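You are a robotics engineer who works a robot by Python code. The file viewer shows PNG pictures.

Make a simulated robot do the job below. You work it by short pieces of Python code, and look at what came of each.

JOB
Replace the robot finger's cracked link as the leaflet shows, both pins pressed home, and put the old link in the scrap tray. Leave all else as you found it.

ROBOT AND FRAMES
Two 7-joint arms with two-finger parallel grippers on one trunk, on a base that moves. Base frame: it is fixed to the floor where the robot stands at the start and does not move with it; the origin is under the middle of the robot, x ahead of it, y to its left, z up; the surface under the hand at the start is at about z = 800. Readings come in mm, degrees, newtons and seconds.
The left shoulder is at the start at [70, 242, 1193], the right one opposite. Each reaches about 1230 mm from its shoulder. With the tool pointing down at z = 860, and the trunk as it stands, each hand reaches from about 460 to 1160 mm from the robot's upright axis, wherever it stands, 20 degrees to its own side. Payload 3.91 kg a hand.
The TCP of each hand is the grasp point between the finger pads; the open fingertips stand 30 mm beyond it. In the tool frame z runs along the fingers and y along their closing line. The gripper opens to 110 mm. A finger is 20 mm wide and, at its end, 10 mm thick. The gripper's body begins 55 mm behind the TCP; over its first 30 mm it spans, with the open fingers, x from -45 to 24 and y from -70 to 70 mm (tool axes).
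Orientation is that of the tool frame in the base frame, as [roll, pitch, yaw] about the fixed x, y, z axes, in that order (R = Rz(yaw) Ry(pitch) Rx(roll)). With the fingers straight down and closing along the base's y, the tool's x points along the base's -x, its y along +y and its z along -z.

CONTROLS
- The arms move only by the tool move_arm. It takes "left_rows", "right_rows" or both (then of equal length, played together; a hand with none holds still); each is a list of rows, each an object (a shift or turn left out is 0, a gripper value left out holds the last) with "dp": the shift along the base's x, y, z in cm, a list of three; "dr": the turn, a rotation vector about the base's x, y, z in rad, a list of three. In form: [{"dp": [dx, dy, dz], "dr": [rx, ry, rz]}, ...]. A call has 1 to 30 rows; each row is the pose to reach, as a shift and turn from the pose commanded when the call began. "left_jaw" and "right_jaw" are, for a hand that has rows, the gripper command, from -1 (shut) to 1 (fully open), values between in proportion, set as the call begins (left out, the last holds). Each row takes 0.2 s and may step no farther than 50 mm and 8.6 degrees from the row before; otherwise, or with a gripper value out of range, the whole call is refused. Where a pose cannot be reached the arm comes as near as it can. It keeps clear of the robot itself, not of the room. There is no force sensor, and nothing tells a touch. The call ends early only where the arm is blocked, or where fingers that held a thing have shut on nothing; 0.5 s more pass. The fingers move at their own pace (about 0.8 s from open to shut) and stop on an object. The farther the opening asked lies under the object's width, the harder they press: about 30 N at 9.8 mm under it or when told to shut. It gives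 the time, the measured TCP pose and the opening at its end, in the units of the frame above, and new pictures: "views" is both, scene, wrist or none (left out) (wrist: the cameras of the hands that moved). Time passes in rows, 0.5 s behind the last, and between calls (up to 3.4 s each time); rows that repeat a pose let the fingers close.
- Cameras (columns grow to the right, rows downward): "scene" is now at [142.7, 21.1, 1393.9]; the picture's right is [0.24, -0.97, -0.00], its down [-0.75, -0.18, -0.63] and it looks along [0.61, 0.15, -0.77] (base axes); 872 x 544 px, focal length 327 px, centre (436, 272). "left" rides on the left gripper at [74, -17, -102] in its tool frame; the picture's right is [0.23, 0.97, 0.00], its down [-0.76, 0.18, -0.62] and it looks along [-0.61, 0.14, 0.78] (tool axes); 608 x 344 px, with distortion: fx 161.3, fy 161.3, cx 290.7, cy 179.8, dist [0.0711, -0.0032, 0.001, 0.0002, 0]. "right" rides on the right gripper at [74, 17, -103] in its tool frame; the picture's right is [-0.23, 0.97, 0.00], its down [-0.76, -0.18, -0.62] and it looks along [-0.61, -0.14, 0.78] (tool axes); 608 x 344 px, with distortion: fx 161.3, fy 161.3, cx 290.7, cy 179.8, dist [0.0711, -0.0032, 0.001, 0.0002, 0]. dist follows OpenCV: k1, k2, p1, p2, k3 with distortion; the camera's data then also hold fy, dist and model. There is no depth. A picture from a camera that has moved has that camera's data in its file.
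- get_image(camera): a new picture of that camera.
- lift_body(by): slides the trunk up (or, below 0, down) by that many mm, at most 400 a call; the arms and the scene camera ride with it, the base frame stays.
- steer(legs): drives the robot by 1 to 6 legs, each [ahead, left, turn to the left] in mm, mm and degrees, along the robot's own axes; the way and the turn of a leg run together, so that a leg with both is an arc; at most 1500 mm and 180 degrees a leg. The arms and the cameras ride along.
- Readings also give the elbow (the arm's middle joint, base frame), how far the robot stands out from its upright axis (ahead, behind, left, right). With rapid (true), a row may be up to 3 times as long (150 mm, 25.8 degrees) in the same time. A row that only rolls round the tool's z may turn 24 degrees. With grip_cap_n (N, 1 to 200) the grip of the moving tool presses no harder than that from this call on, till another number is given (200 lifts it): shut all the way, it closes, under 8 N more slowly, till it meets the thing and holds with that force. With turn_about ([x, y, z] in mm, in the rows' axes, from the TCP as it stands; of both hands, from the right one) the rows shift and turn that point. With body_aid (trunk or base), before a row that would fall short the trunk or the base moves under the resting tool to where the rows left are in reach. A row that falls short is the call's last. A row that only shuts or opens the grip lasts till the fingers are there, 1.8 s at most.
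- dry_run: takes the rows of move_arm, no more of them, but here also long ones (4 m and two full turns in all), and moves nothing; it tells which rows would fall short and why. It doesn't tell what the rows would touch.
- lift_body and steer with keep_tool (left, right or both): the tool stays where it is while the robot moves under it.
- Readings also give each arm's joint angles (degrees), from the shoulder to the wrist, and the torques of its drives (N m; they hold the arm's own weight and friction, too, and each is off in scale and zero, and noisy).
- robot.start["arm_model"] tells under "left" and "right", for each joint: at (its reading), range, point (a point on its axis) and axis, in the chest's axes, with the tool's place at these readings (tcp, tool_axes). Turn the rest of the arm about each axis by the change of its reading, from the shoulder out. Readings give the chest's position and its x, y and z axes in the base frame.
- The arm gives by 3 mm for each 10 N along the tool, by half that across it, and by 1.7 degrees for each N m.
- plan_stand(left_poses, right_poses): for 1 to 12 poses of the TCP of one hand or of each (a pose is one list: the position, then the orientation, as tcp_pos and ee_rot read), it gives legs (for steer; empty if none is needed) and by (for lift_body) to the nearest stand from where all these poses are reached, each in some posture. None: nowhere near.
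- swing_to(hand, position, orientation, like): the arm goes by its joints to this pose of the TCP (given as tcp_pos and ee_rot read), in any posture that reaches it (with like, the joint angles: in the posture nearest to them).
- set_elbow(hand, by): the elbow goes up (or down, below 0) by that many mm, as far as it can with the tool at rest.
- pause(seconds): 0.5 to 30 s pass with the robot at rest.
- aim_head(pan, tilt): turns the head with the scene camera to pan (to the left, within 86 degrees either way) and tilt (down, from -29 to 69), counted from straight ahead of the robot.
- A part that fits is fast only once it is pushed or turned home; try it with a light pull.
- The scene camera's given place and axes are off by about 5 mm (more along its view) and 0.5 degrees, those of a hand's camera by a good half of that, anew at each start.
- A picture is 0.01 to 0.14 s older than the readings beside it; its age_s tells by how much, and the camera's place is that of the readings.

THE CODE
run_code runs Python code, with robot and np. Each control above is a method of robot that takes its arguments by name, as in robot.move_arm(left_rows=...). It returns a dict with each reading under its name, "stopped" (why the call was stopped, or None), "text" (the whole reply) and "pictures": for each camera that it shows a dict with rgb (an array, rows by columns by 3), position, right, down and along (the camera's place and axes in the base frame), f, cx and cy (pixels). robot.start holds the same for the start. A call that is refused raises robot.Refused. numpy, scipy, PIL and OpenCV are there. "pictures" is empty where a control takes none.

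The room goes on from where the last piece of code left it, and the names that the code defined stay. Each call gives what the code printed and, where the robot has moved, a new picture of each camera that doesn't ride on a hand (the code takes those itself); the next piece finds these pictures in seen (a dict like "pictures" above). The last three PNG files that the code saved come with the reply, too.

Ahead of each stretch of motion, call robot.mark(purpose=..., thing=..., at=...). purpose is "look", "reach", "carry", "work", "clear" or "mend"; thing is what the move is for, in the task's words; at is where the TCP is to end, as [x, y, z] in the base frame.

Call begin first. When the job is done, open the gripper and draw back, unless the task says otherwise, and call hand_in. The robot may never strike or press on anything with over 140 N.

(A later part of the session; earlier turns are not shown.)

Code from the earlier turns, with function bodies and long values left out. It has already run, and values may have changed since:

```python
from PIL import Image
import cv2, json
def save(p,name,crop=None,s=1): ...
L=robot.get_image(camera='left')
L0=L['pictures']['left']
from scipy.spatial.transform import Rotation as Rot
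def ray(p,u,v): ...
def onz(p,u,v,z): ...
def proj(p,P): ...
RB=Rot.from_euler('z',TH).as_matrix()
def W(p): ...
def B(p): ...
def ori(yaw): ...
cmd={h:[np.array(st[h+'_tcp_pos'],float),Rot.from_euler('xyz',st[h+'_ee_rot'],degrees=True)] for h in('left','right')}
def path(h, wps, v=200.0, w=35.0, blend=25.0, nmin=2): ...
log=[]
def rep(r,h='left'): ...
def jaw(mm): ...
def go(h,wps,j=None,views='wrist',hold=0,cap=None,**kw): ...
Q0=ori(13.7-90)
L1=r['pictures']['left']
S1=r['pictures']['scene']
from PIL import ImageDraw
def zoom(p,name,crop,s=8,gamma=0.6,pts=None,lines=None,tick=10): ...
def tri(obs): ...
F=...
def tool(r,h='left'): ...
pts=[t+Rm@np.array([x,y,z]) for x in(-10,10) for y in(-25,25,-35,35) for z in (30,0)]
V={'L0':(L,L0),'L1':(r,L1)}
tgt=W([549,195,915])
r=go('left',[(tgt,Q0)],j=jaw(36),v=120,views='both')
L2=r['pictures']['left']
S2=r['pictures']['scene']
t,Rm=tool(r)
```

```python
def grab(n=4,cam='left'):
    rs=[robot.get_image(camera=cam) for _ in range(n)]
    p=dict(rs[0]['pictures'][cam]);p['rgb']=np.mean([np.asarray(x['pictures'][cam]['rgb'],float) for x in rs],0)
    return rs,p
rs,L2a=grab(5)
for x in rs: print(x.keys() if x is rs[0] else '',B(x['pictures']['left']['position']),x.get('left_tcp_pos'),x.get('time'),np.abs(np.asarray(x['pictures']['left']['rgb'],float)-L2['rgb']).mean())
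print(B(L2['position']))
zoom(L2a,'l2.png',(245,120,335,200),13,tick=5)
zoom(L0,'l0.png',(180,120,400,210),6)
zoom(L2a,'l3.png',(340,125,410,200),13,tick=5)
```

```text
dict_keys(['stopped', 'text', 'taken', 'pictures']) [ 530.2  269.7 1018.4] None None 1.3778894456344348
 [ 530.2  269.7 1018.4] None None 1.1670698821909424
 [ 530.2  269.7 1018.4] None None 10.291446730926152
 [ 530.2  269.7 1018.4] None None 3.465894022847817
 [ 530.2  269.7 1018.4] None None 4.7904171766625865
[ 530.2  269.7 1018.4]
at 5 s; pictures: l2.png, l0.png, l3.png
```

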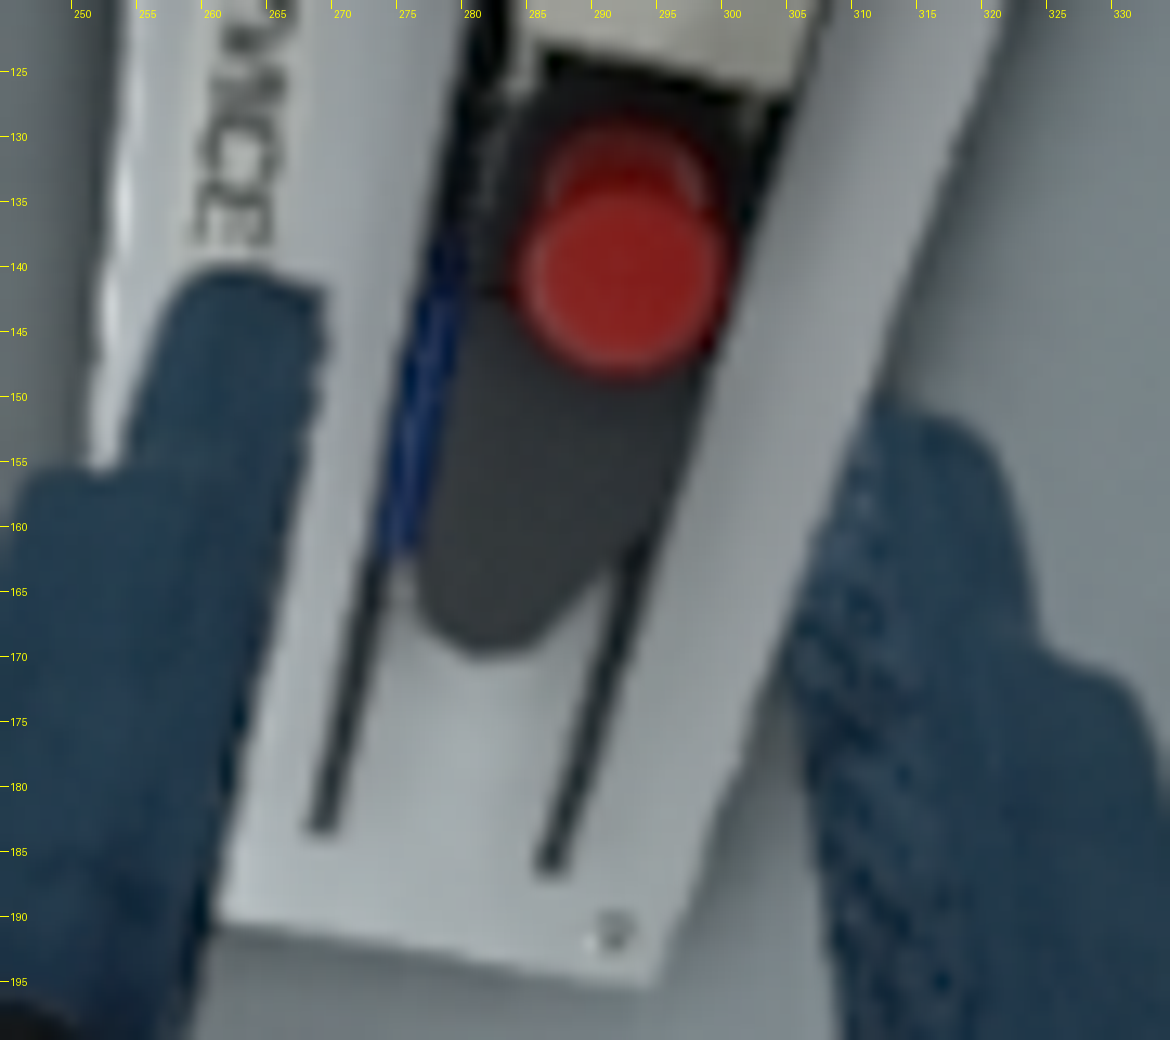

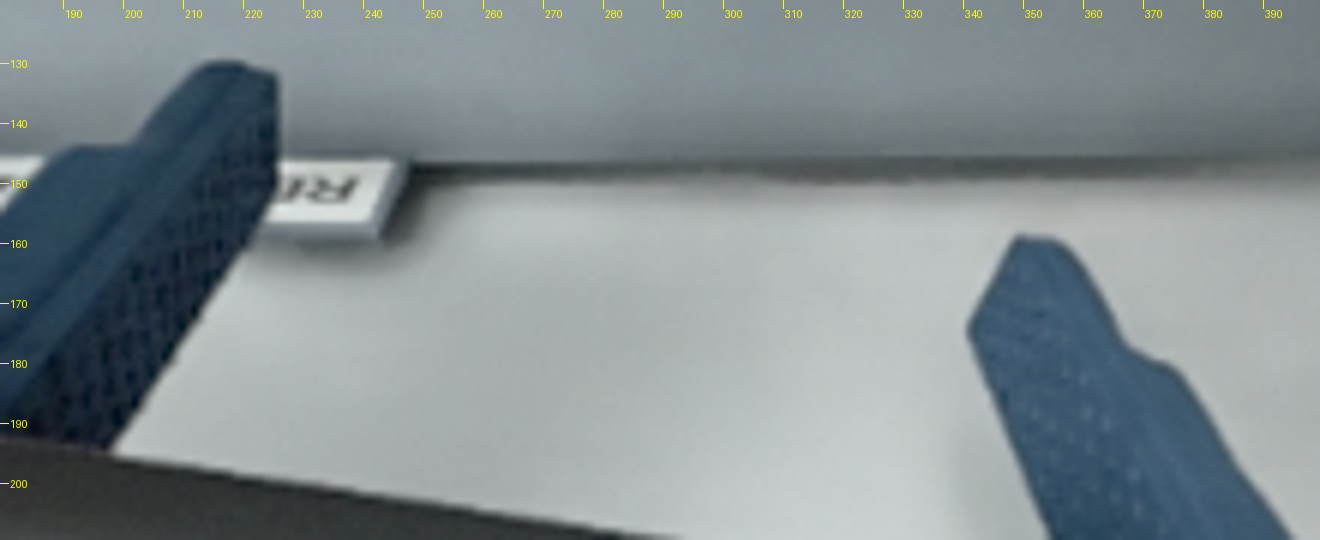

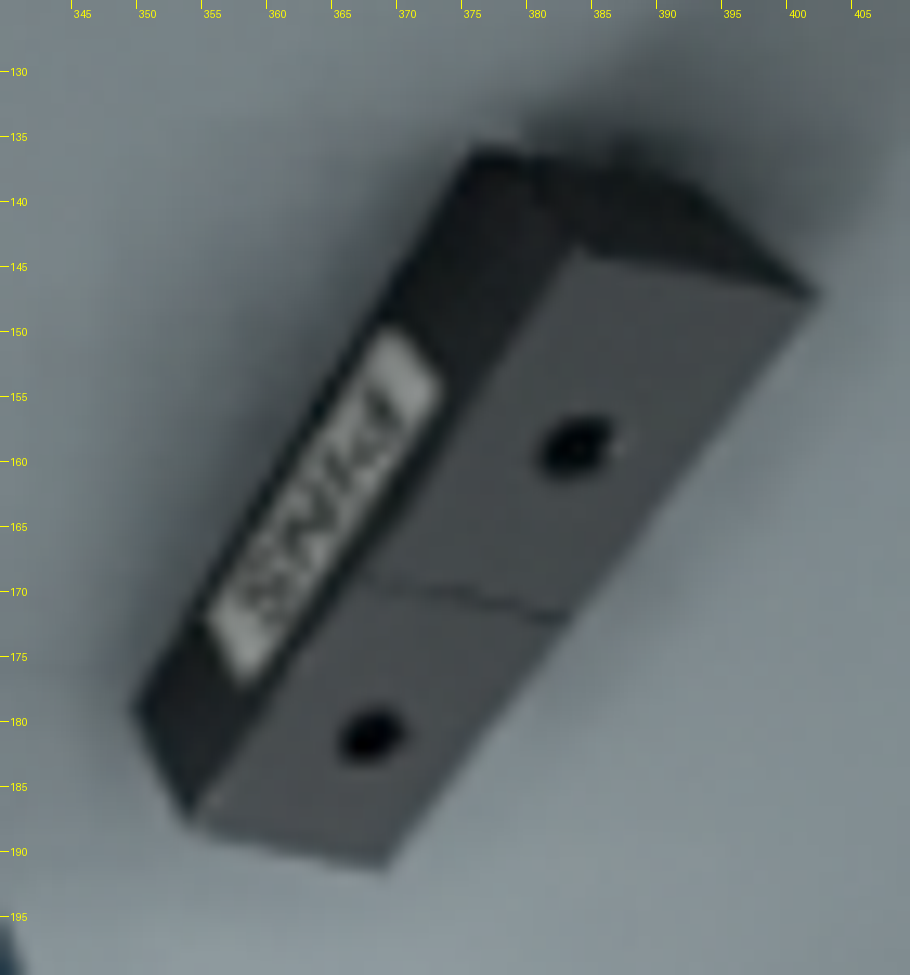

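```python
from scipy.optimize import least_squares
# nominal mount (columns right, down, along in tool axes)
Ms=[]
for rr,p in ((robot.start,L0),V['L1'],V['L2']):
    t,Rm=tool(rr);Ms.append(Rm.T@np.stack([p['right'],p['down'],p['along']],1))
M0=Rot.from_matrix(Ms).mean().as_matrix();c0=np.array([74,-17,-102.])
INTR={k:L0[k] for k in('f','fy','cx','cy','dist')}
def mk(pos,M,rgb=None): return dict(INTR,position=pos,right=M[:,0],down=M[:,1],along=M[:,2],rgb=rgb)
fobs=[(110.2,-1,1,225.5,131.7),(110.2,1,1,348.8,158.3),(110.2,1,-1,340.5,174.5),(50,-1,1,261.3,139.8),(50,1,1,318.7,152.3),(50,1,-1,311.7,168.5),(36,-1,1,269.7,141.5),(36,1,1,311.5,150.7),(36,1,-1,305,167)]
def fres(x):
    c=mk(c0+x[:3],Rot.from_rotvec(np.radians(x[3:6])).as_matrix()@M0)
    return np.concatenate([(proj(c,[sx*x[6],sy*(w/2+x[7]),30])[0]-[u,v])/.4 for w,sy,sx,u,v in fobs]+[x[:3]/3,x[3:6]/.3,[(x[6]-10)/1.5,x[7]/.5]])
s=least_squares(fres,np.r_[np.zeros(6),10,0]);np.set_printoptions(precision=2);print(s.x,s.fun)
# views & observations (all in bench frame)
views={};obs={}
def addview(n,r,p,h='left'):
    t,Rm=tool(r,h)
    Mc=np.stack([p['right'],p['down'],p['along']],1);R2=Mc@M0.T;t2=p['position']-R2@c0
    Rv=Rot.from_matrix([RB.T@Rm,RB.T@R2]).mean().as_matrix()
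    views[n]=dict(t0=B((t+t2)/2),R0=Rv,rgb=np.asarray(p['rgb'],float),x=np.zeros(6),cmd=B(cmd[h][0]),w=r[h+'_gripper_width'],t1=B(t),t2=B(t2));obs.setdefault(n,{})
addview('L1',*V['L1']);views['L1']['cmd']=np.array([556,170,1000.]);addview('L2',V['L2'][0],L2a)
mount=s.x.copy()
def vpose(n,x=None):
    v=views[n];x=v['x'] if x is None else x
    return v['t0']+x[:3],Rot.from_rotvec(np.radians(x[3:])).as_matrix()@v['R0']
def vcam(n,x=None,m=None):
    m=mount if m is None else m;t,Rm=vpose(n,x)
    return mk(t+Rm@(c0+m[:3]),Rm@Rot.from_rotvec(np.radians(m[3:6])).as_matrix()@M0,views[n]['rgb'])
def ortho(c,z,a0,a1,b0,b1,s=6):
    aa=np.arange(a1,a0,-1/s);bb=np.arange(b1,b0,-1/s)
    Bm,Am=np.meshgrid(bb,aa);uv=proj(c,np.stack([Am.ravel(),Bm.ravel(),np.full(Am.size,z)],1)).astype(np.float32)
    return cv2.remap(np.asarray(c['rgb'],np.float32),uv[:,0].reshape(Am.shape),uv[:,1].reshape(Am.shape),cv2.INTER_CUBIC)
def orthoim(c,z,a0,a1,b0,b1,s=6,gamma=.6,pts=None,tick=10,gain=1):
    im=Image.fromarray((np.clip(ortho(c,z,a0,a1,b0,b1,s)/255*gain,0,1)**gamma*255).astype(np.uint8));d=ImageDraw.Draw(im)
    for b in range(int(b0//tick+1)*tick,int(b1),tick): x=(b1-b)*s;d.line([x,0,x,8],fill='yellow');d.text((x+2,8),str(b),fill='yellow')
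    for a in range(int(a0//tick+1)*tick,int(a1),tick): y=(a1-a)*s;d.line([0,y,8,y],fill='yellow');d.text((10,y-5),str(a),fill='yellow')
    for a,b in (pts or []):
        x=(b1-b)*s;y=(a1-a)*s;d.line([x-5,y,x+5,y],fill='lime');d.line([x,y-5,x,y+5],fill='lime')
    return im
def stack(ims,name,h=False):
    if h:
        o=Image.new('RGB',(sum(i.width for i in ims),max(i.height for i in ims)));y=0
        for i in ims:o.paste(i,(y,0));y+=i.width
    else:
        o=Image.new('RGB',(max(i.width for i in ims),sum(i.height for i in ims)));y=0
        for i in ims:o.paste(i,(0,y));y+=i.height
    o.save(name)
def trib(ob):
    X,e=tri(ob);return W(X),e
obs['L1']=dict(h1=(365.5,117.4),h2=(353.6,139.7),rail1=(271.3,145),rail2=(286,148),screw=(290.4,153.4),corner=(293.3,157.3),pbFL=(360,99),pbBL=(380,106),pbBR=(355,150.3),lab1=(270.4,14.4),lab2=(279.9,17.6),pinL=(305.3,22.8),pinR=(290.3,94.8),crack=(294.9,64.6))
obs['L2']=dict(h1=(383.8,159),h2=(368.1,181.1),rail1=(269.1,183.7),rail2=(286.7,187),screw=(291.7,191.2),corner=(294.7,195.6),pbFL=(375.8,135.4),pbBL=(403,147.1),pbBR=(369,191.7),lab1=(266.6,45),lab2=(279.5,48.7),pinL=(313,61),pinR=(292.3,141.1),crack=(297.8,105.4))
P3={}
for k in obs['L1']:
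    X,e=trib([(vcam(n),*obs[n][k]) for n in obs]);P3[k]=X;print(k,X,e)
stack([orthoim(vcam(n),840,500,600,90,300) for n in views],'o.png')
```

```text
[ 0.14  1.88  0.01 -0.03 -0.02 -0.13  9.42  0.95] [-0.35 -0.11  0.55  0.48  0.02 -0.64  1.    0.04 -0.89 -0.55  0.6   0.32  0.05  0.21 -1.18 -0.43  0.33  0.7   0.05  0.63  0.   -0.11 -0.06 -0.42 -0.39  1.91]
h1 [678.22 185.52 828.43] [0.1 0.1]
h2 [678.63 145.97 827.89] [0.14 0.14]
rail1 [535.65  94.96 814.95] [0.18 0.18]
rail2 [564.74  96.67 817.33] [0.34 0.34]
screw [576.64  83.24 810.37] [0.21 0.21]
corner [583.74  77.74 814.1 ] [0.14 0.14]
pbFL [667.82 204.33 799.9 ] [0.27 0.27]
pbBL [691.48 205.56 827.23] [0.04 0.04]
pbBR [691.06 127.07 828.04] [0.02 0.02]
lab1 [508.66 264.02 816.24] [0.11 0.11]
lab2 [520.53 264.34 815.97] [0.38 0.38]
pinL [550.04 264.33 854.55] [0.17 0.17]
pinR [549.83 195.83 856.77] [0.23 0.23]
crack [548.22 227.22 840.22] [0.02 0.02]
at 5 s; pictures: o.png
```

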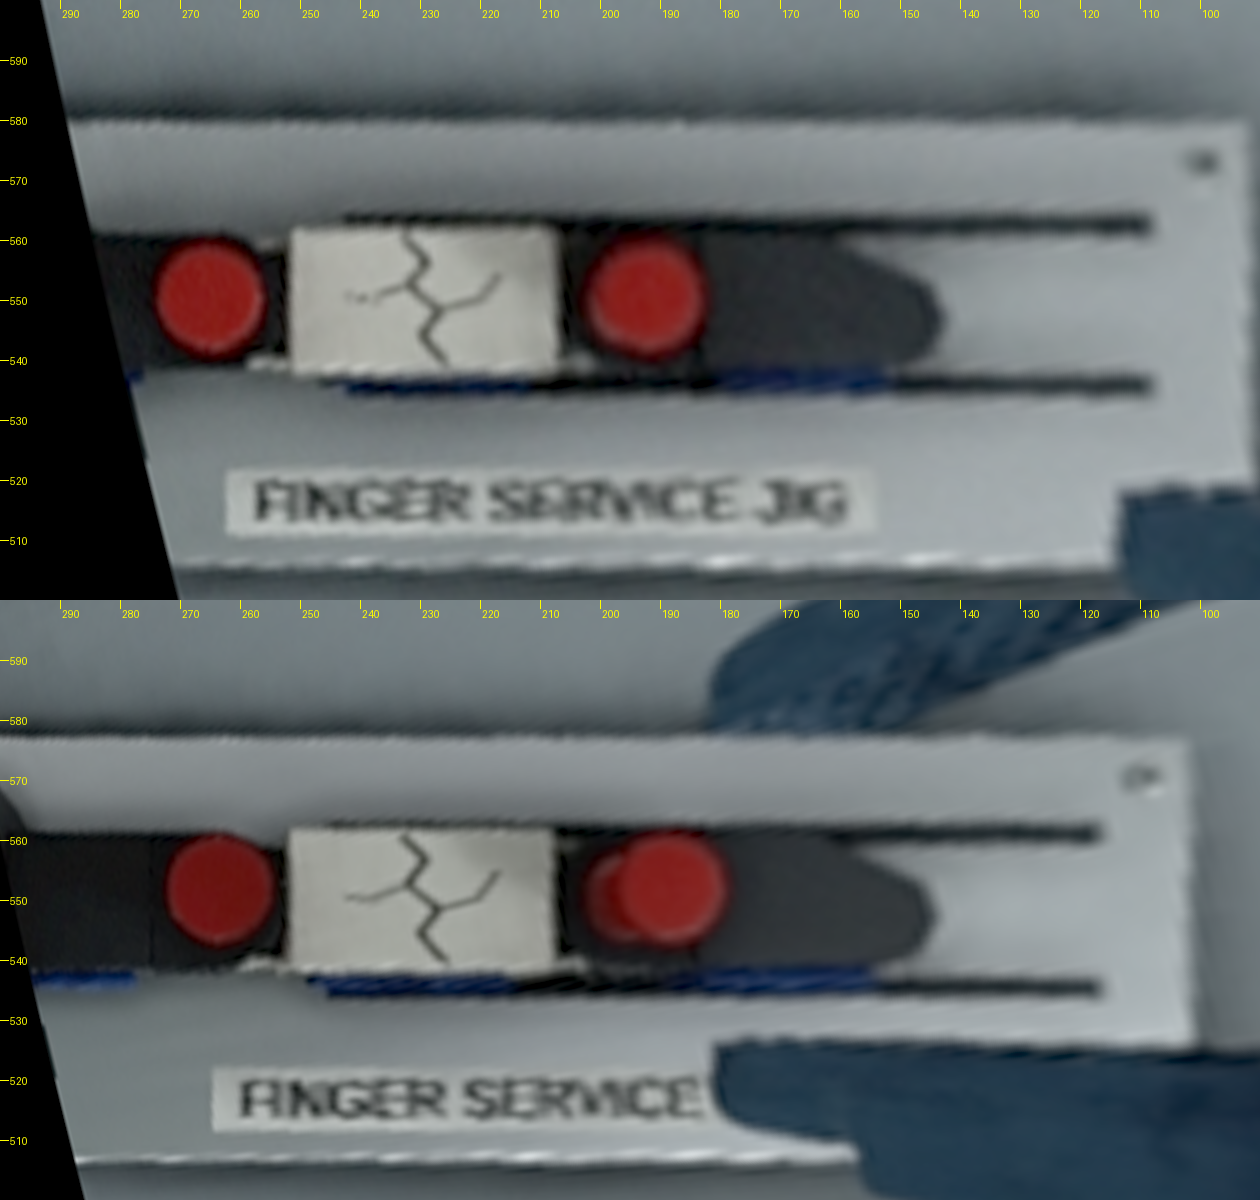

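```python
def snap(n,r,k=3):
    _,p=grab(k);addview(n,r,p);v=views[n];print(n,'est',v['t0'],'-cmd',v['t0']-v['cmd'],'tilt',np.degrees(Rot.from_matrix(v['R0']@(RB.T@cmd['left'][1].as_matrix()).T).as_rotvec()));return p
r=go('left',[(W([553.5,195.5,873]),None)],v=80,views='none')
p=snap('L3',r)
c=vcam('L3')
zoom(p,'l.png',(235,60,435,215),7,pts=proj(c,list(P3.values())))
t,Rm=vpose('L3')
stack([orthoim(c,856,515,590,160,290,8,pts=[t[:2]]),orthoim(c,840,515,590,160,290,8,pts=[t[:2]])],'o.png')
```

```text
t 6.1 stopped None | tcp bench [549.96 194.28 873.8 ] cmd [553.5 195.5 873. ] rot [-180.0, 0.3, 103.9] w 36.0
   q [57.7, 73.7, -73.2, 139.1, 73.1, -87.1, -11.7] tau [19.42, 16.44, 16.05, 4.67, 0.53, -0.45, 0.22] elbow [ 401.25  674.87 1100.2 ]
L3 est [550.8  194.33 874.17] -cmd [-2.7  -1.17  1.17] tilt [-0.29  0.02  0.15]
at 6 s; pictures: scene, l.png, o.png
```

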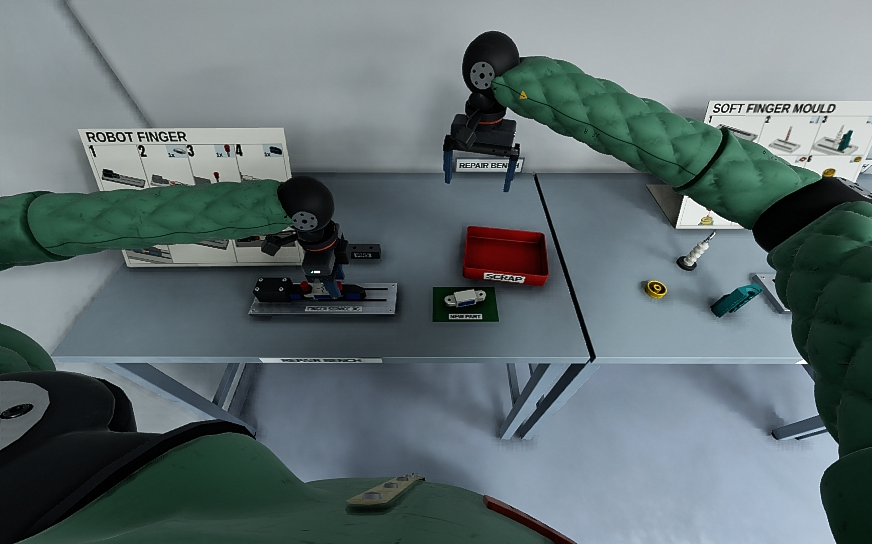

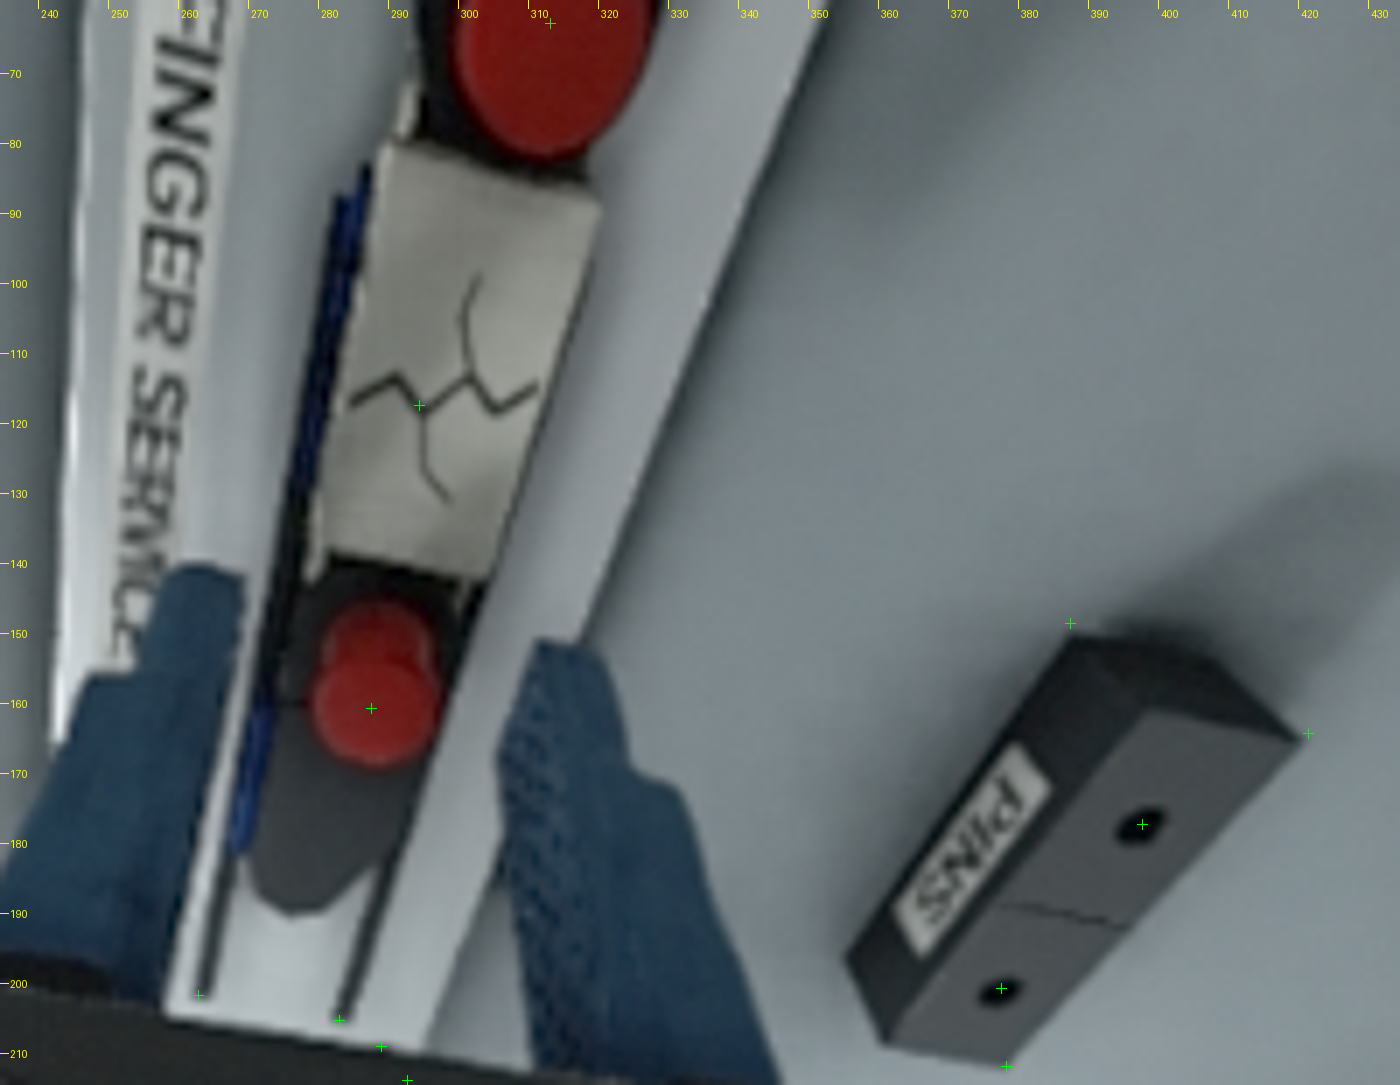

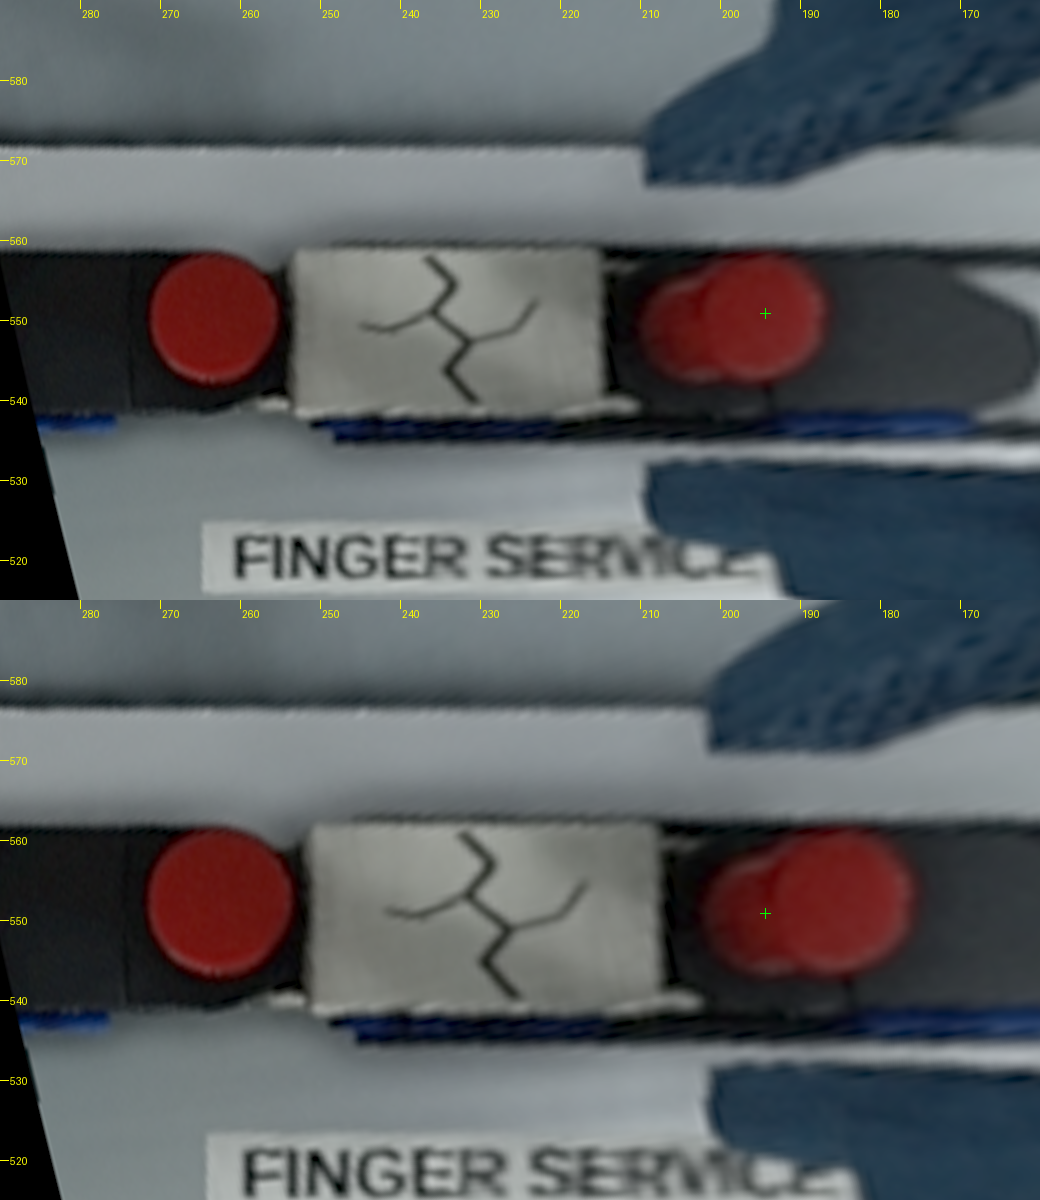

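```python
save(seen['scene'],'s.png',(70,120,300,200),6)
r=go('left',[(W([553.5,195.5,871]),None)],j=-1,hold=1,views='none')
p=snap('L4',r)
robot.mark(purpose='work',thing='pull the fingertip pin',at=W([553.5,195.5,911]).tolist())
r=go('left',[(W([553.5,195.5,911]),None)],v=35,views='none')
p2=snap('L5',r)
zoom(p,'l.png',(245,110,345,200),9,tick=5);zoom(p2,'l2.png',(245,100,345,200),10,tick=5)
```

```text
t 6.8 stopped None | tcp bench [550.03 194.16 874.2 ] cmd [553.5 195.5 871. ] rot [-179.9, 0.3, 103.8] w 13.9
   q [57.7, 73.8, -73.1, 139.1, 73.2, -86.9, -11.8] tau [17.83, 16.72, 15.57, 3.47, 0.58, -0.6, 0.14] elbow [ 404.02  673.58 1102.2 ]
L4 est [550.91 194.2  874.53] -cmd [-2.59 -1.3   3.53] tilt [-0.34  0.08  0.09]
t 8.5 stopped None | tcp bench [550.63 195.76 912.1 ] cmd [553.5 195.5 911. ] rot [-179.9, 0.2, 103.8] w 13.9
   q [60.3, 74.2, -70.4, 140.3, 77.7, -89.9, -11.4] tau [20.08, 14.81, 17.04, 3.54, 0.7, -0.61, 0.15] elbow [ 406.73  674.97 1115.2 ]
L5 est [551.52 195.26 913.6 ] -cmd [-1.98 -0.24  2.6 ] tilt [-0.28 -0.01  0.13]
at 9 s; pictures: scene, s.png, l.png, l2.png
```

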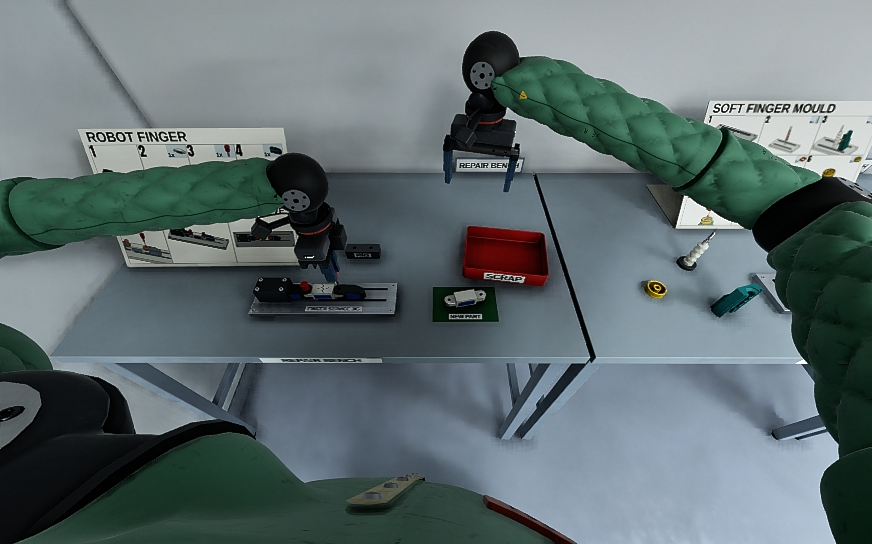

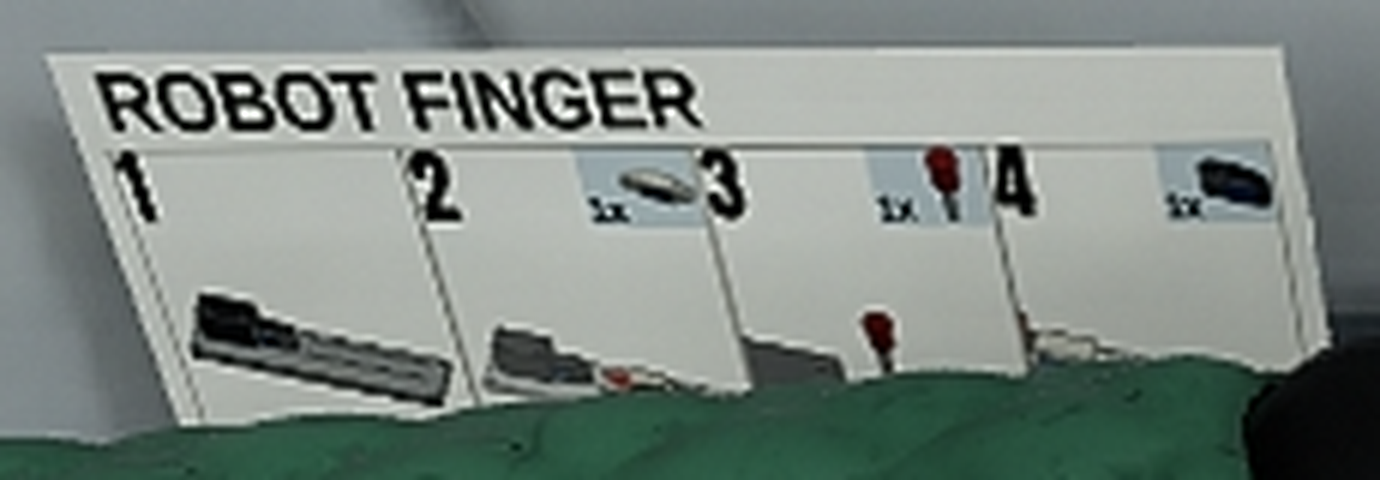

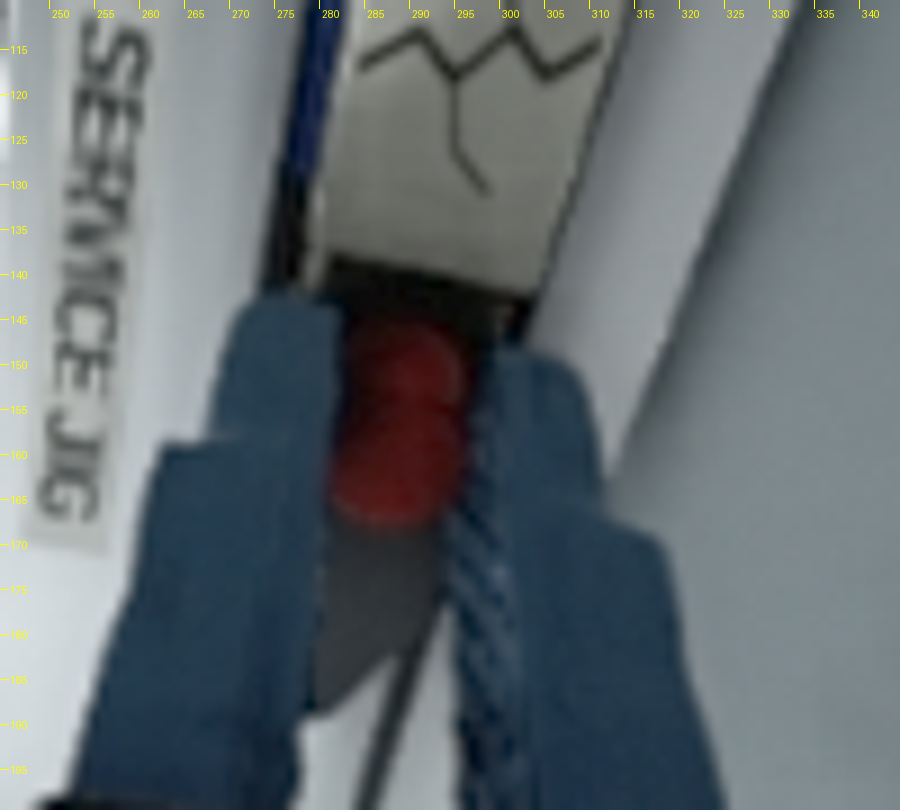

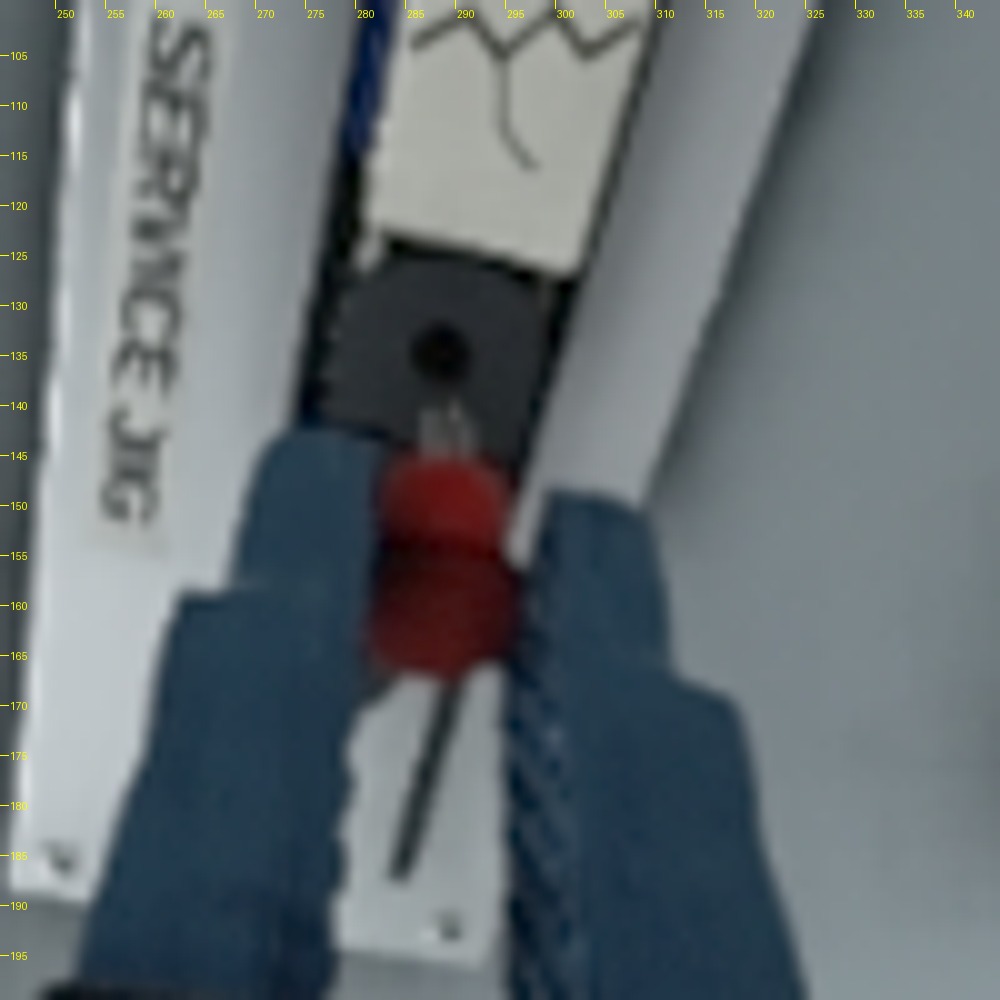

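```python
from scipy.optimize import minimize
from scipy import ndimage as ndi
def tcam(m=None):
    m=mount if m is None else m
    return mk(c0+m[:3],Rot.from_rotvec(np.radians(m[3:6])).as_matrix()@M0)
def gmask(w,extra=None):
    m=np.zeros((344,608),np.uint8);c=tcam()
    cv2.fillPoly(m,[np.array([(0,340),(92,250),(92,220),(150,186),(415,226),(450,275),(495,344),(0,344)])],1)
    m[:3,280:300]=1
    for sy in(-1,1):
        pts=[[x,sy*(w/2+y),z] for x,y,z in[(11,0,31),(-11,0,31),(11,12,31),(-11,12,31),(14,17,8),(-14,17,8),(16,26,-60),(-16,26,-60),(14,0,-60),(-14,0,-60)]]
        cv2.fillConvexPoly(m,cv2.convexHull(proj(c,pts).round().astype(np.int32)),1)
    if w<30: cv2.fillConvexPoly(m,cv2.convexHull(proj(c,[[x,y,z] for x in(-9,9) for y in(-9,9) for z in(15,55)]).round().astype(np.int32)),1)
    if extra is not None: cv2.fillConvexPoly(m,cv2.convexHull(proj(c,extra).round().astype(np.int32)),1)
    return cv2.dilate(m,np.ones((3,3),np.uint8))
def rays(c,uv):
    K=np.array([[c['f'],0,c['cx']],[0,c['fy'],c['cy']],[0,0,1]])
    xy=cv2.undistortPointsIter(np.asarray(uv,float).reshape(-1,1,2),K,np.array(c['dist'],float),None,None,(3,50,1e-7))[:,0]
    return c['along']+xy[:,:1]*c['right']+xy[:,1:]*c['down']
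def gray(n):
    v=views[n]
    if 'g' not in v: v['g']=ndi.spline_filter(ndi.gaussian_filter(v['rgb'].mean(2),.5));v['m']=gmask(v['w'],v.get('extra'))
    return v['g']
def samp(n,uv): return ndi.map_coordinates(gray(n),[uv[:,1],uv[:,0]],prefilter=False,mode='nearest')
def okm(n,uv):
    gray(n);i=uv.round().astype(int);ok=(i[:,0]>1)&(i[:,0]<606)&(i[:,1]>1)&(i[:,1]<342)
    ok[ok]=views[n]['m'][i[ok,1],i[ok,0]]==0;return ok
LM={}
def match(k,n,R=3,thr=.9):
    ref,uv0,hs=LM[k];cr=vcam(ref);cn=vcam(n);X=onz(cr,*uv0,P3[k][2])
    if (X-cn['position'])@cn['along']<20: return None
    g=np.arange(-hs,hs+.01,.7);A,Bq=np.meshgrid(g,g);G=np.stack([A.ravel(),Bq.ravel(),0*A.ravel()],1)
    ur=proj(cr,X+G);un=proj(cn,P3[k]+G);ok=okm(ref,ur)&okm(n,un)
    if ok.mean()<.9:return None
    a=samp(ref,ur[ok]);a=(a-a.mean())/a.std();un=un[ok]
    def f(d):
        b=samp(n,un+d);return -np.mean(a*(b-b.mean())/(b.std()+1e-6))
    d0=min(((x,y) for x in range(-R,R+1) for y in range(-R,R+1)),key=lambda d:f(np.array(d)))
    s=minimize(f,np.array(d0,float),method='BFGS')
    if -s.fun<thr or np.abs(s.x).max()>R+1:return None
    return tuple(proj(cn,P3[k])[0]+s.x)
def addlm(k,ref,X=None,uv=None,z=None,hs=5):
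    c=vcam(ref)
    if uv is None: uv=tuple(proj(c,X)[0])
    else: X=onz(c,*uv,z)
    P3[k]=np.array(X,float);LM[k]=(ref,uv,hs);obs[ref][k]=uv
o2=dict(obs['L2']);P3={}
for n in obs: obs[n]={}
grp={}
for k,z,hs,g in [('h1',828,7,'pb'),('h2',828,7,'pb'),('rail1',816,6,None),('rail2',816,6,None),('screw',813,5,None),('pbFL',801,6,'tb'),('pbBL',828,5,'pb'),('pbBR',828,6,'pb'),('crack',839,8,'lk')]:
    addlm(k,'L2',uv=o2[k],z=z,hs=hs);grp[k]=g
for i,b in enumerate(range(256,150,-14)): addlm('t%d'%i,'L4',X=[514,b,813],hs=6.5);grp['t%d'%i]='pl'
addlm('screw2','L5',uv=(250.7,185.2),z=813,hs=5)
addlm('leaf1','L2',uv=(417.5,35.5),z=802,hs=7);grp['leaf1']=None
addlm('leaf2','L1',uv=(521.5,43),z=802,hs=9);grp['leaf2']=None
def matchall(ns,R=3,skip=()):
    for n in ns:
        for k in LM:
            if LM[k][0]==n or k in skip or k in views[n].get('skip',()):continue
            m=match(k,n,R)
            if m is not None: obs[n][k]=m
            else: obs[n].pop(k,None)
def BA(verbose=True):
    global mount,GZ
    ns=list(views);ks=list(P3);gs=sorted({g for g in grp.values() if g})
    x0=np.r_[mount,np.concatenate([views[n]['x'] for n in ns]),np.concatenate([P3[k] for k in ks]),[np.mean([P3[k][2] for k in ks if grp.get(k)==g]) for g in gs]]
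    i1=8+6*len(ns);i2=i1+3*len(ks);X0=x0[i1:i2].copy()
    idx={n:[ks.index(k) for k in obs[n]] for n in ns};U={n:np.array(list(obs[n].values())) for n in ns}
    gi=[(i,gs.index(grp[k])) for i,k in enumerate(ks) if grp.get(k)]
    def res(x,parts=False):
        X=x[i1:i2].reshape(-1,3);o=[fres(x[:8])];e={}
        for i,n in enumerate(ns):
            xv=x[8+6*i:14+6*i];o.append(xv/[.7,.7,.7,.08,.08,.08])
            if len(idx[n]): d=(proj(vcam(n,xv,x[:8]),X[idx[n]])-U[n]);e[n]=d;d=d.ravel()/.15;o.append(np.sign(d)*np.sqrt(8*(np.sqrt(1+d*d/4)-1)))
        o.append([(X[i,2]-x[i2+j])/.2 for i,j in gi]);o.append((x[i1:i2]-X0)/30)
        return e if parts else np.concatenate(o)
    s=least_squares(res,x0,max_nfev=12);x=s.x;mount=x[:8];e=res(x,True)
    for i,n in enumerate(ns): views[n]['x']=x[8+6*i:14+6*i]
    for i,k in enumerate(ks): P3[k]=x[i1+3*i:i1+3*i+3]
    GZ=dict(zip(gs,x[i2:].round(2)))
    if verbose:
        print('mount',mount,GZ)
        for n in ns: print(n,len(idx[n]),'rms %.2f'%(np.sqrt((e[n]**2).mean()) if n in e else 0),'pos',vpose(n)[0],'-cmd',vpose(n)[0]-views[n]['cmd'],'x',views[n]['x'])
for it in range(2): matchall(views);BA(it==1)
for k in P3:print(k,P3[k],sum(k in obs[n] for n in obs))
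for n in views: print(n,views[n]['t1']-vpose(n)[0],views[n]['t2']-vpose(n)[0])
print(log[3]['text'])
```

```text
mount [ 0.3   1.58  0.17 -0.15 -0.09 -0.14  9.44  0.95] {'lk': np.float64(836.64), 'pb': np.float64(826.85), 'pl': np.float64(813.2), 'tb': np.float64(801.99)}
L1 14 rms 0.09 pos [ 554.87  169.08 1001.26] -cmd [-1.13 -0.92  1.26] x [ 0.47 -0.29 -0.08 -0.02 -0.01 -0.03]
L2 15 rms 0.09 pos [546.72 194.8  916.31] -cmd [-2.28 -0.2   1.31] x [ 0.22 -0.11  0.36 -0.01 -0.02 -0.06]
L3 11 rms 0.04 pos [550.86 194.89 874.24] -cmd [-2.64 -0.61  1.24] x [0.06 0.56 0.07 0.03 0.01 0.01]
L4 14 rms 0.06 pos [550.98 194.77 874.54] -cmd [-2.52 -0.73  3.54] x [ 0.07  0.56  0.01 -0.04 -0.01  0.04]
L5 13 rms 0.12 pos [550.7  194.54 913.24] -cmd [-2.8  -0.96  2.24] x [-0.82 -0.72 -0.35  0.03  0.02  0.03]
h1 [680.48 184.48 826.89] 5
h2 [680.23 144.7  826.89] 5
rail1 [536.11  95.61 816.37] 2
rail2 [565.71  95.04 816.11] 2
screw [577.13  82.76 810.64] 2
pbFL [667.23 204.39 801.99] 5
pbBL [692.97 204.63 826.76] 5
pbBR [692.91 125.29 826.85] 5
crack [548.96 226.18 836.64] 3
t0 [514.07 256.5  813.19] 5
t1 [514.09 242.49 813.19] 4
t2 [514.12 228.52 813.2 ] 2
t3 [514.11 214.54 813.18] 5
t4 [514.2  200.7  813.23] 5
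t5 [514.23 186.55 813.19] 4
t6 [514.18 172.59 813.2 ] 1
t7 [514.19 158.6  813.2 ] 1
screw2 [511.36  85.25 813.26] 1
leaf1 [643.84 299.39 809.33] 4
leaf2 [836.65 303.97 802.53] 1
L1 [-0.79  1.13  0.34] [-0.16 -0.54 -0.17]
L2 [-1.03 -0.31 -1.11] [0.58 0.53 0.39]
L3 [-0.9  -0.61 -0.44] [ 0.79 -0.5   0.3 ]
L4 [-0.95 -0.61 -0.34] [ 0.82 -0.52  0.32]
L5 [-0.07  1.22 -1.14] [1.71 0.22 1.85]
time: 6.8
left_tcp_pos: [488.4, 318.9, 874.2]
left_ee_rot: [-179.9, 0.3, 103.8]
left_gripper_width: 13.9
left_joint angles: [57.7, 73.8, -73.1, 139.1, 73.2, -86.9, -11.8]
left_joint torques: [17.83, 16.72, 15.57, 3.47, 0.58, -0.6, 0.14]
left_elbow: [233.0, 750.1, 1102.2]
right_tcp_pos: [707.1, 73.3, 1020.0]
right_ee_rot: [-179.9, -0.1, 180.0]
right_gripper_width: 109.8
right_joint angles: [78.7, 21.0, -74.1, 103.8, -98.0, 103.7, -99.7]
right_joint torques: [31.71, 1.39, 19.84, 2.58, -0.34, 0.12, 0.16]
right_elbow: [581.7, -401.3, 1105.5]
left joints allow a turn about the tool's z of: [160.0, -180.0]
trunk travel left (down, up): [-638.0, 302.0]
robot x, y, heading: [-2.3, -4.4, -0.3]
stands out: [758.0, 270.0, 838.0, 481.0]
chest position: [10.0, 4.2, 1193.1]
chest axes: [[1.0, -0.0001, -0.0082], [0.0, 1.0, -0.0028], [0.0082, 0.0028, 1.0]]
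head pan, tilt: [13.7, 50.1]
at 9 s; pictures: none, as the robot has not moved
```

```python
print('hole tip',onz(vcam('L5'),288.6,134.8,836.6))
for z in(20,21,22,37,38,50,55,60,65):print(z,proj(tcam(),[[0,0,z],[2.5,0,z],[-8,0,z],[8,0,z]]).ravel())
def locate(n,R=3,skip=()):
    views[n]['skip']=skip
    for it in range(2):
        matchall([n],R if it==0 else 1);ks=list(obs[n]);X=np.array([P3[k] for k in ks]);U=np.array([obs[n][k] for k in ks])
        f=lambda x:np.r_[x/[.7,.7,.7,.06,.06,.06],(proj(vcam(n,x),X)-U).ravel()/.2]
        s=least_squares(f,views[n]['x'],loss='soft_l1',f_scale=2);views[n]['x']=s.x
    print(n,len(ks),'rms %.2f'%(np.sqrt((s.fun[6:]**2).mean())*.2),'pos',vpose(n)[0],'-cmd',vpose(n)[0]-views[n]['cmd'],'x',s.x)
    return vpose(n)
robot.mark(purpose='carry',thing='fingertip pin to the pin block',at=W([680.2,144.7,865]).tolist())
r=go('left',[(W([655,156,911]),None),(W([682.4,145.4,893]),None)],v=140,views='none')
p=snap('L6',r);t,Rm=locate('L6');c=vcam('L6')
zoom(p,'l.png',(245,85,345,185),10,tick=5,pts=proj(c,[P3['h1'],P3['h2'],t+Rm@[0,0,60],t+Rm@[0,0,21]]))
```

```text
hole tip [550.39 194.05 836.6 ]
20 [288.35 160.95 288.98 158.56 286.41 168.24 290.41 153.12]
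21 [288.36 160.35 288.99 157.97 286.44 167.62 290.42 152.54]
22 [288.37 159.75 288.99 157.38 286.46 167.01 290.42 151.97]
37 [288.54 151.55 289.12 149.27 286.76 158.54 290.43 144.08]
38 [288.55 151.04 289.12 148.77 286.78 158.02 290.43 143.6 ]
50 [288.66 145.36 289.21 143.15 286.99 152.12 290.45 138.15]
55 [288.71 143.17 289.24 140.99 287.07 149.85 290.45 136.06]
60 [288.75 141.08 289.27 138.93 287.15 147.68 290.45 134.07]
65 [288.79 139.07 289.3  136.96 287.22 145.59 290.46 132.16]
t 10.4 stopped None | tcp bench [679.91 144.69 894.2 ] cmd [682.4 145.4 893. ] rot [-179.9, 0.2, 103.8] w 13.9
   q [63.6, 62.7, -71.2, 123.6, 77.1, -92.1, -17.5] tau [29.0, 12.27, 19.15, 4.01, 0.54, -0.48, 0.18] elbow [ 483.08  609.43 1077.8 ]
L6 est [680.84 144.82 895.09] -cmd [-1.56 -0.58  2.09] tilt [-0.25  0.04  0.11]
L6 3 rms 0.08 pos [679.44 145.03 897.45] -cmd [-2.96 -0.37  4.45] x [-1.4   0.2   2.36 -0.    0.03 -0.02]
at 10 s; pictures: scene, l.png
```

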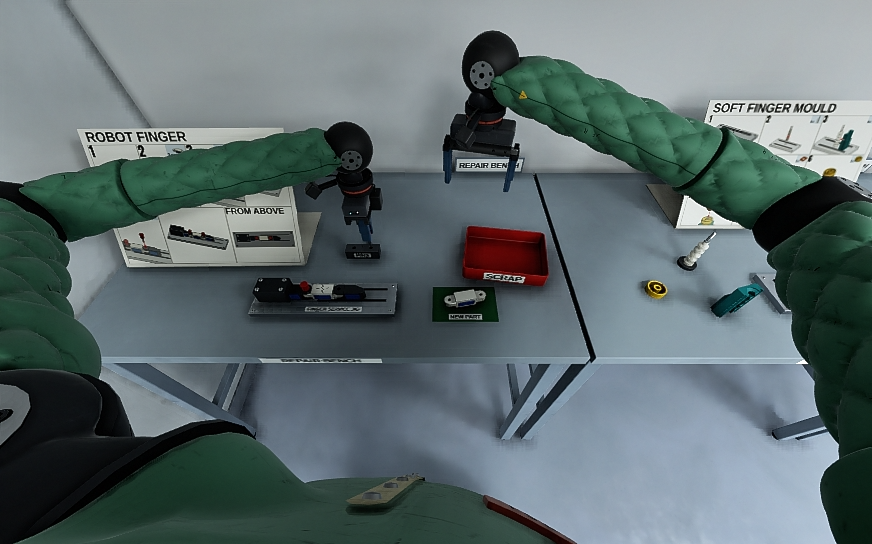

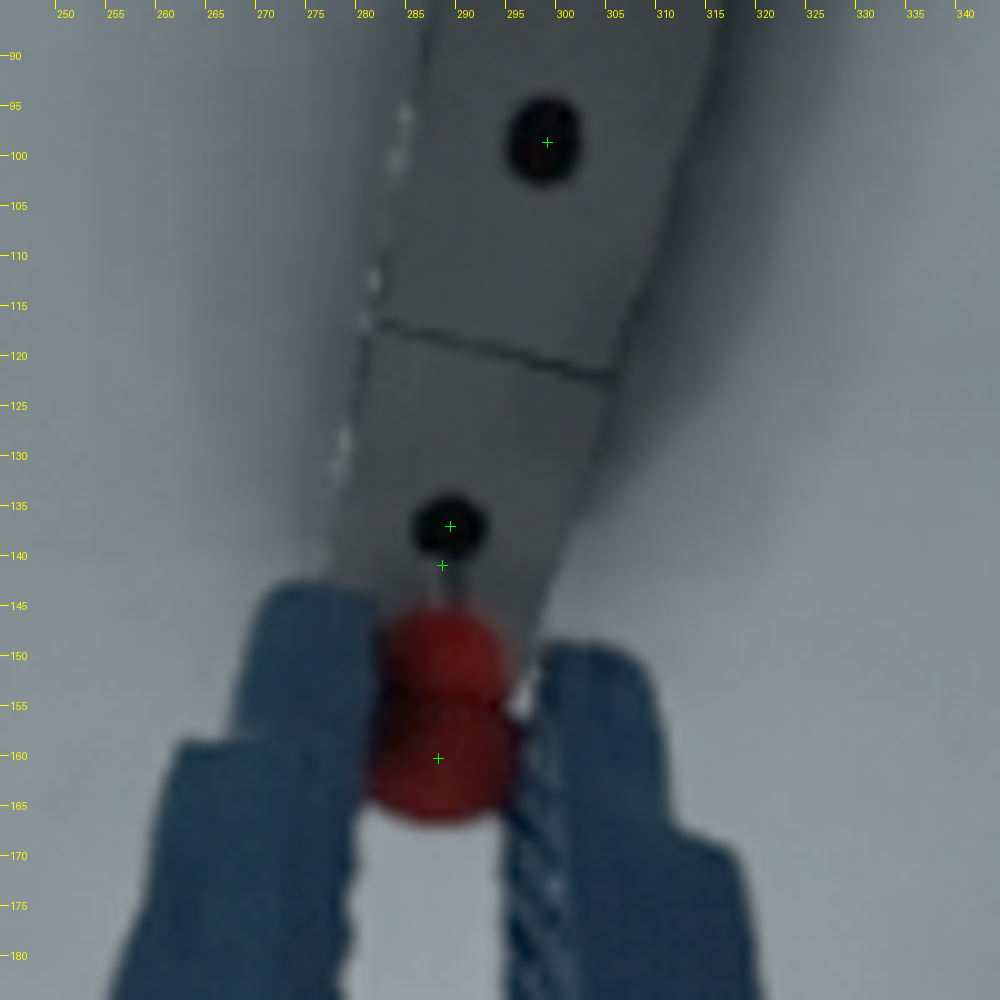

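```python
for k in ('leaf1','leaf2'):
    LM.pop(k);P3.pop(k);grp.pop(k)
    for n in obs: obs[n].pop(k,None)
def blob(n,u,v,rad=6,sign=-1):
    g=views[n]['rgb'].mean(2)*sign;Y,X=np.mgrid[:344,:608]
    for _ in range(3):
        d=np.hypot(X-u,Y-v);bg=np.median(g[(d>rad)&(d<rad+2)]);pk=np.median(g[d<1.6]);w=np.clip(((g-bg)/(pk-bg)-.2)/.6,0,1)*(d<rad)
        u,v=(w*X).sum()/w.sum(),(w*Y).sum()/w.sum()
    return u,v
addlm('h1','L6',uv=blob('L6',299,98.6,6.5),z=828,hs=6.5)
addlm('h2','L2',uv=blob('L2',368.1,181.1,4),z=828,hs=6.5)
for it in range(2):
    matchall(views);obs['L6']['h2']=blob('L6',289.4,137.2,4.5);BA(it==1)
print(obs['L6'])
for k in P3:print(k,P3[k],sum(k in obs[n] for n in obs))
t,Rm=vpose('L6');c=vcam('L6');print('tip',t+Rm@[0.3,0.3,60])
zoom(dict(rgb=views['L6']['rgb']),'l.png',(60,0,420,200),4,pts=proj(c,list(P3.values())),tick=20)
stack([orthoim(c,GZ['pb'],655,705,115,215,10,pts=[(t+Rm@[0.3,0.3,60])[:2]])],'o.png')
```

```text
mount [ 0.26  1.94  0.06  0.   -0.07 -0.14  9.41  0.96] {'lk': np.float64(835.51), 'pb': np.float64(825.26), 'pl': np.float64(812.0), 'tb': np.float64(800.34)}
L1 13 rms 0.10 pos [ 555.16  168.99 1001.56] -cmd [-0.84 -1.01  1.56] x [ 0.77 -0.39  0.21 -0.02 -0.03 -0.03]
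L2 14 rms 0.10 pos [546.75 194.81 916.15] -cmd [-2.25 -0.19  1.15] x [ 0.25 -0.1   0.2   0.04 -0.04 -0.05]
L3 10 rms 0.04 pos [550.83 194.98 873.85] -cmd [-2.67 -0.52  0.85] x [ 0.03  0.65 -0.32  0.01  0.   -0.  ]
L4 13 rms 0.06 pos [550.97 194.85 874.22] -cmd [-2.53 -0.65  3.22] x [ 0.06  0.65 -0.31 -0.01 -0.    0.04]
L5 12 rms 0.06 pos [550.8  194.62 913.01] -cmd [-2.7  -0.88  2.01] x [-0.71 -0.64 -0.59 -0.    0.02 -0.  ]
L6 4 rms 0.06 pos [680.45 144.66 895.91] -cmd [-1.95 -0.74  2.91] x [-0.4  -0.16  0.82 -0.03  0.06  0.05]
{'h1': (np.float64(298.90255110125185), np.float64(98.70679312764561)), 'rail1': (np.float64(162.08732984160423), np.float64(143.17502935636332)), 'rail2': (np.float64(190.21635942048493), np.float64(149.2510917248842)), 'h2': (np.float64(289.5147300779189), np.float64(137.65650513767733))}
h1 [681.05 184.07 825.35] 6
h2 [681.16 143.79 825.25] 6
rail1 [536.07  94.1  813.91] 3
rail2 [565.97  93.49 813.66] 3
screw [577.35  81.57 808.84] 2
pbFL [667.88 204.1  800.34] 5
pbBL [693.85 204.32 825.18] 5
pbBR [693.75 124.54 825.26] 5
crack [549.03 226.02 835.51] 3
t0 [513.87 256.52 812.  ] 5
t1 [513.89 242.43 812.  ] 4
t2 [513.91 228.38 812.  ] 2
t3 [513.91 214.32 811.99] 5
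t4 [514.   200.4  812.03] 5
t5 [514.03 186.17 812.  ] 4
t6 [513.97 172.13 812.  ] 1
t7 [513.98 158.05 812.  ] 1
screw2 [511.24  85.33 813.2 ] 1
tip [680.64 144.67 835.91]
at 10 s; pictures: l.png, o.png
```

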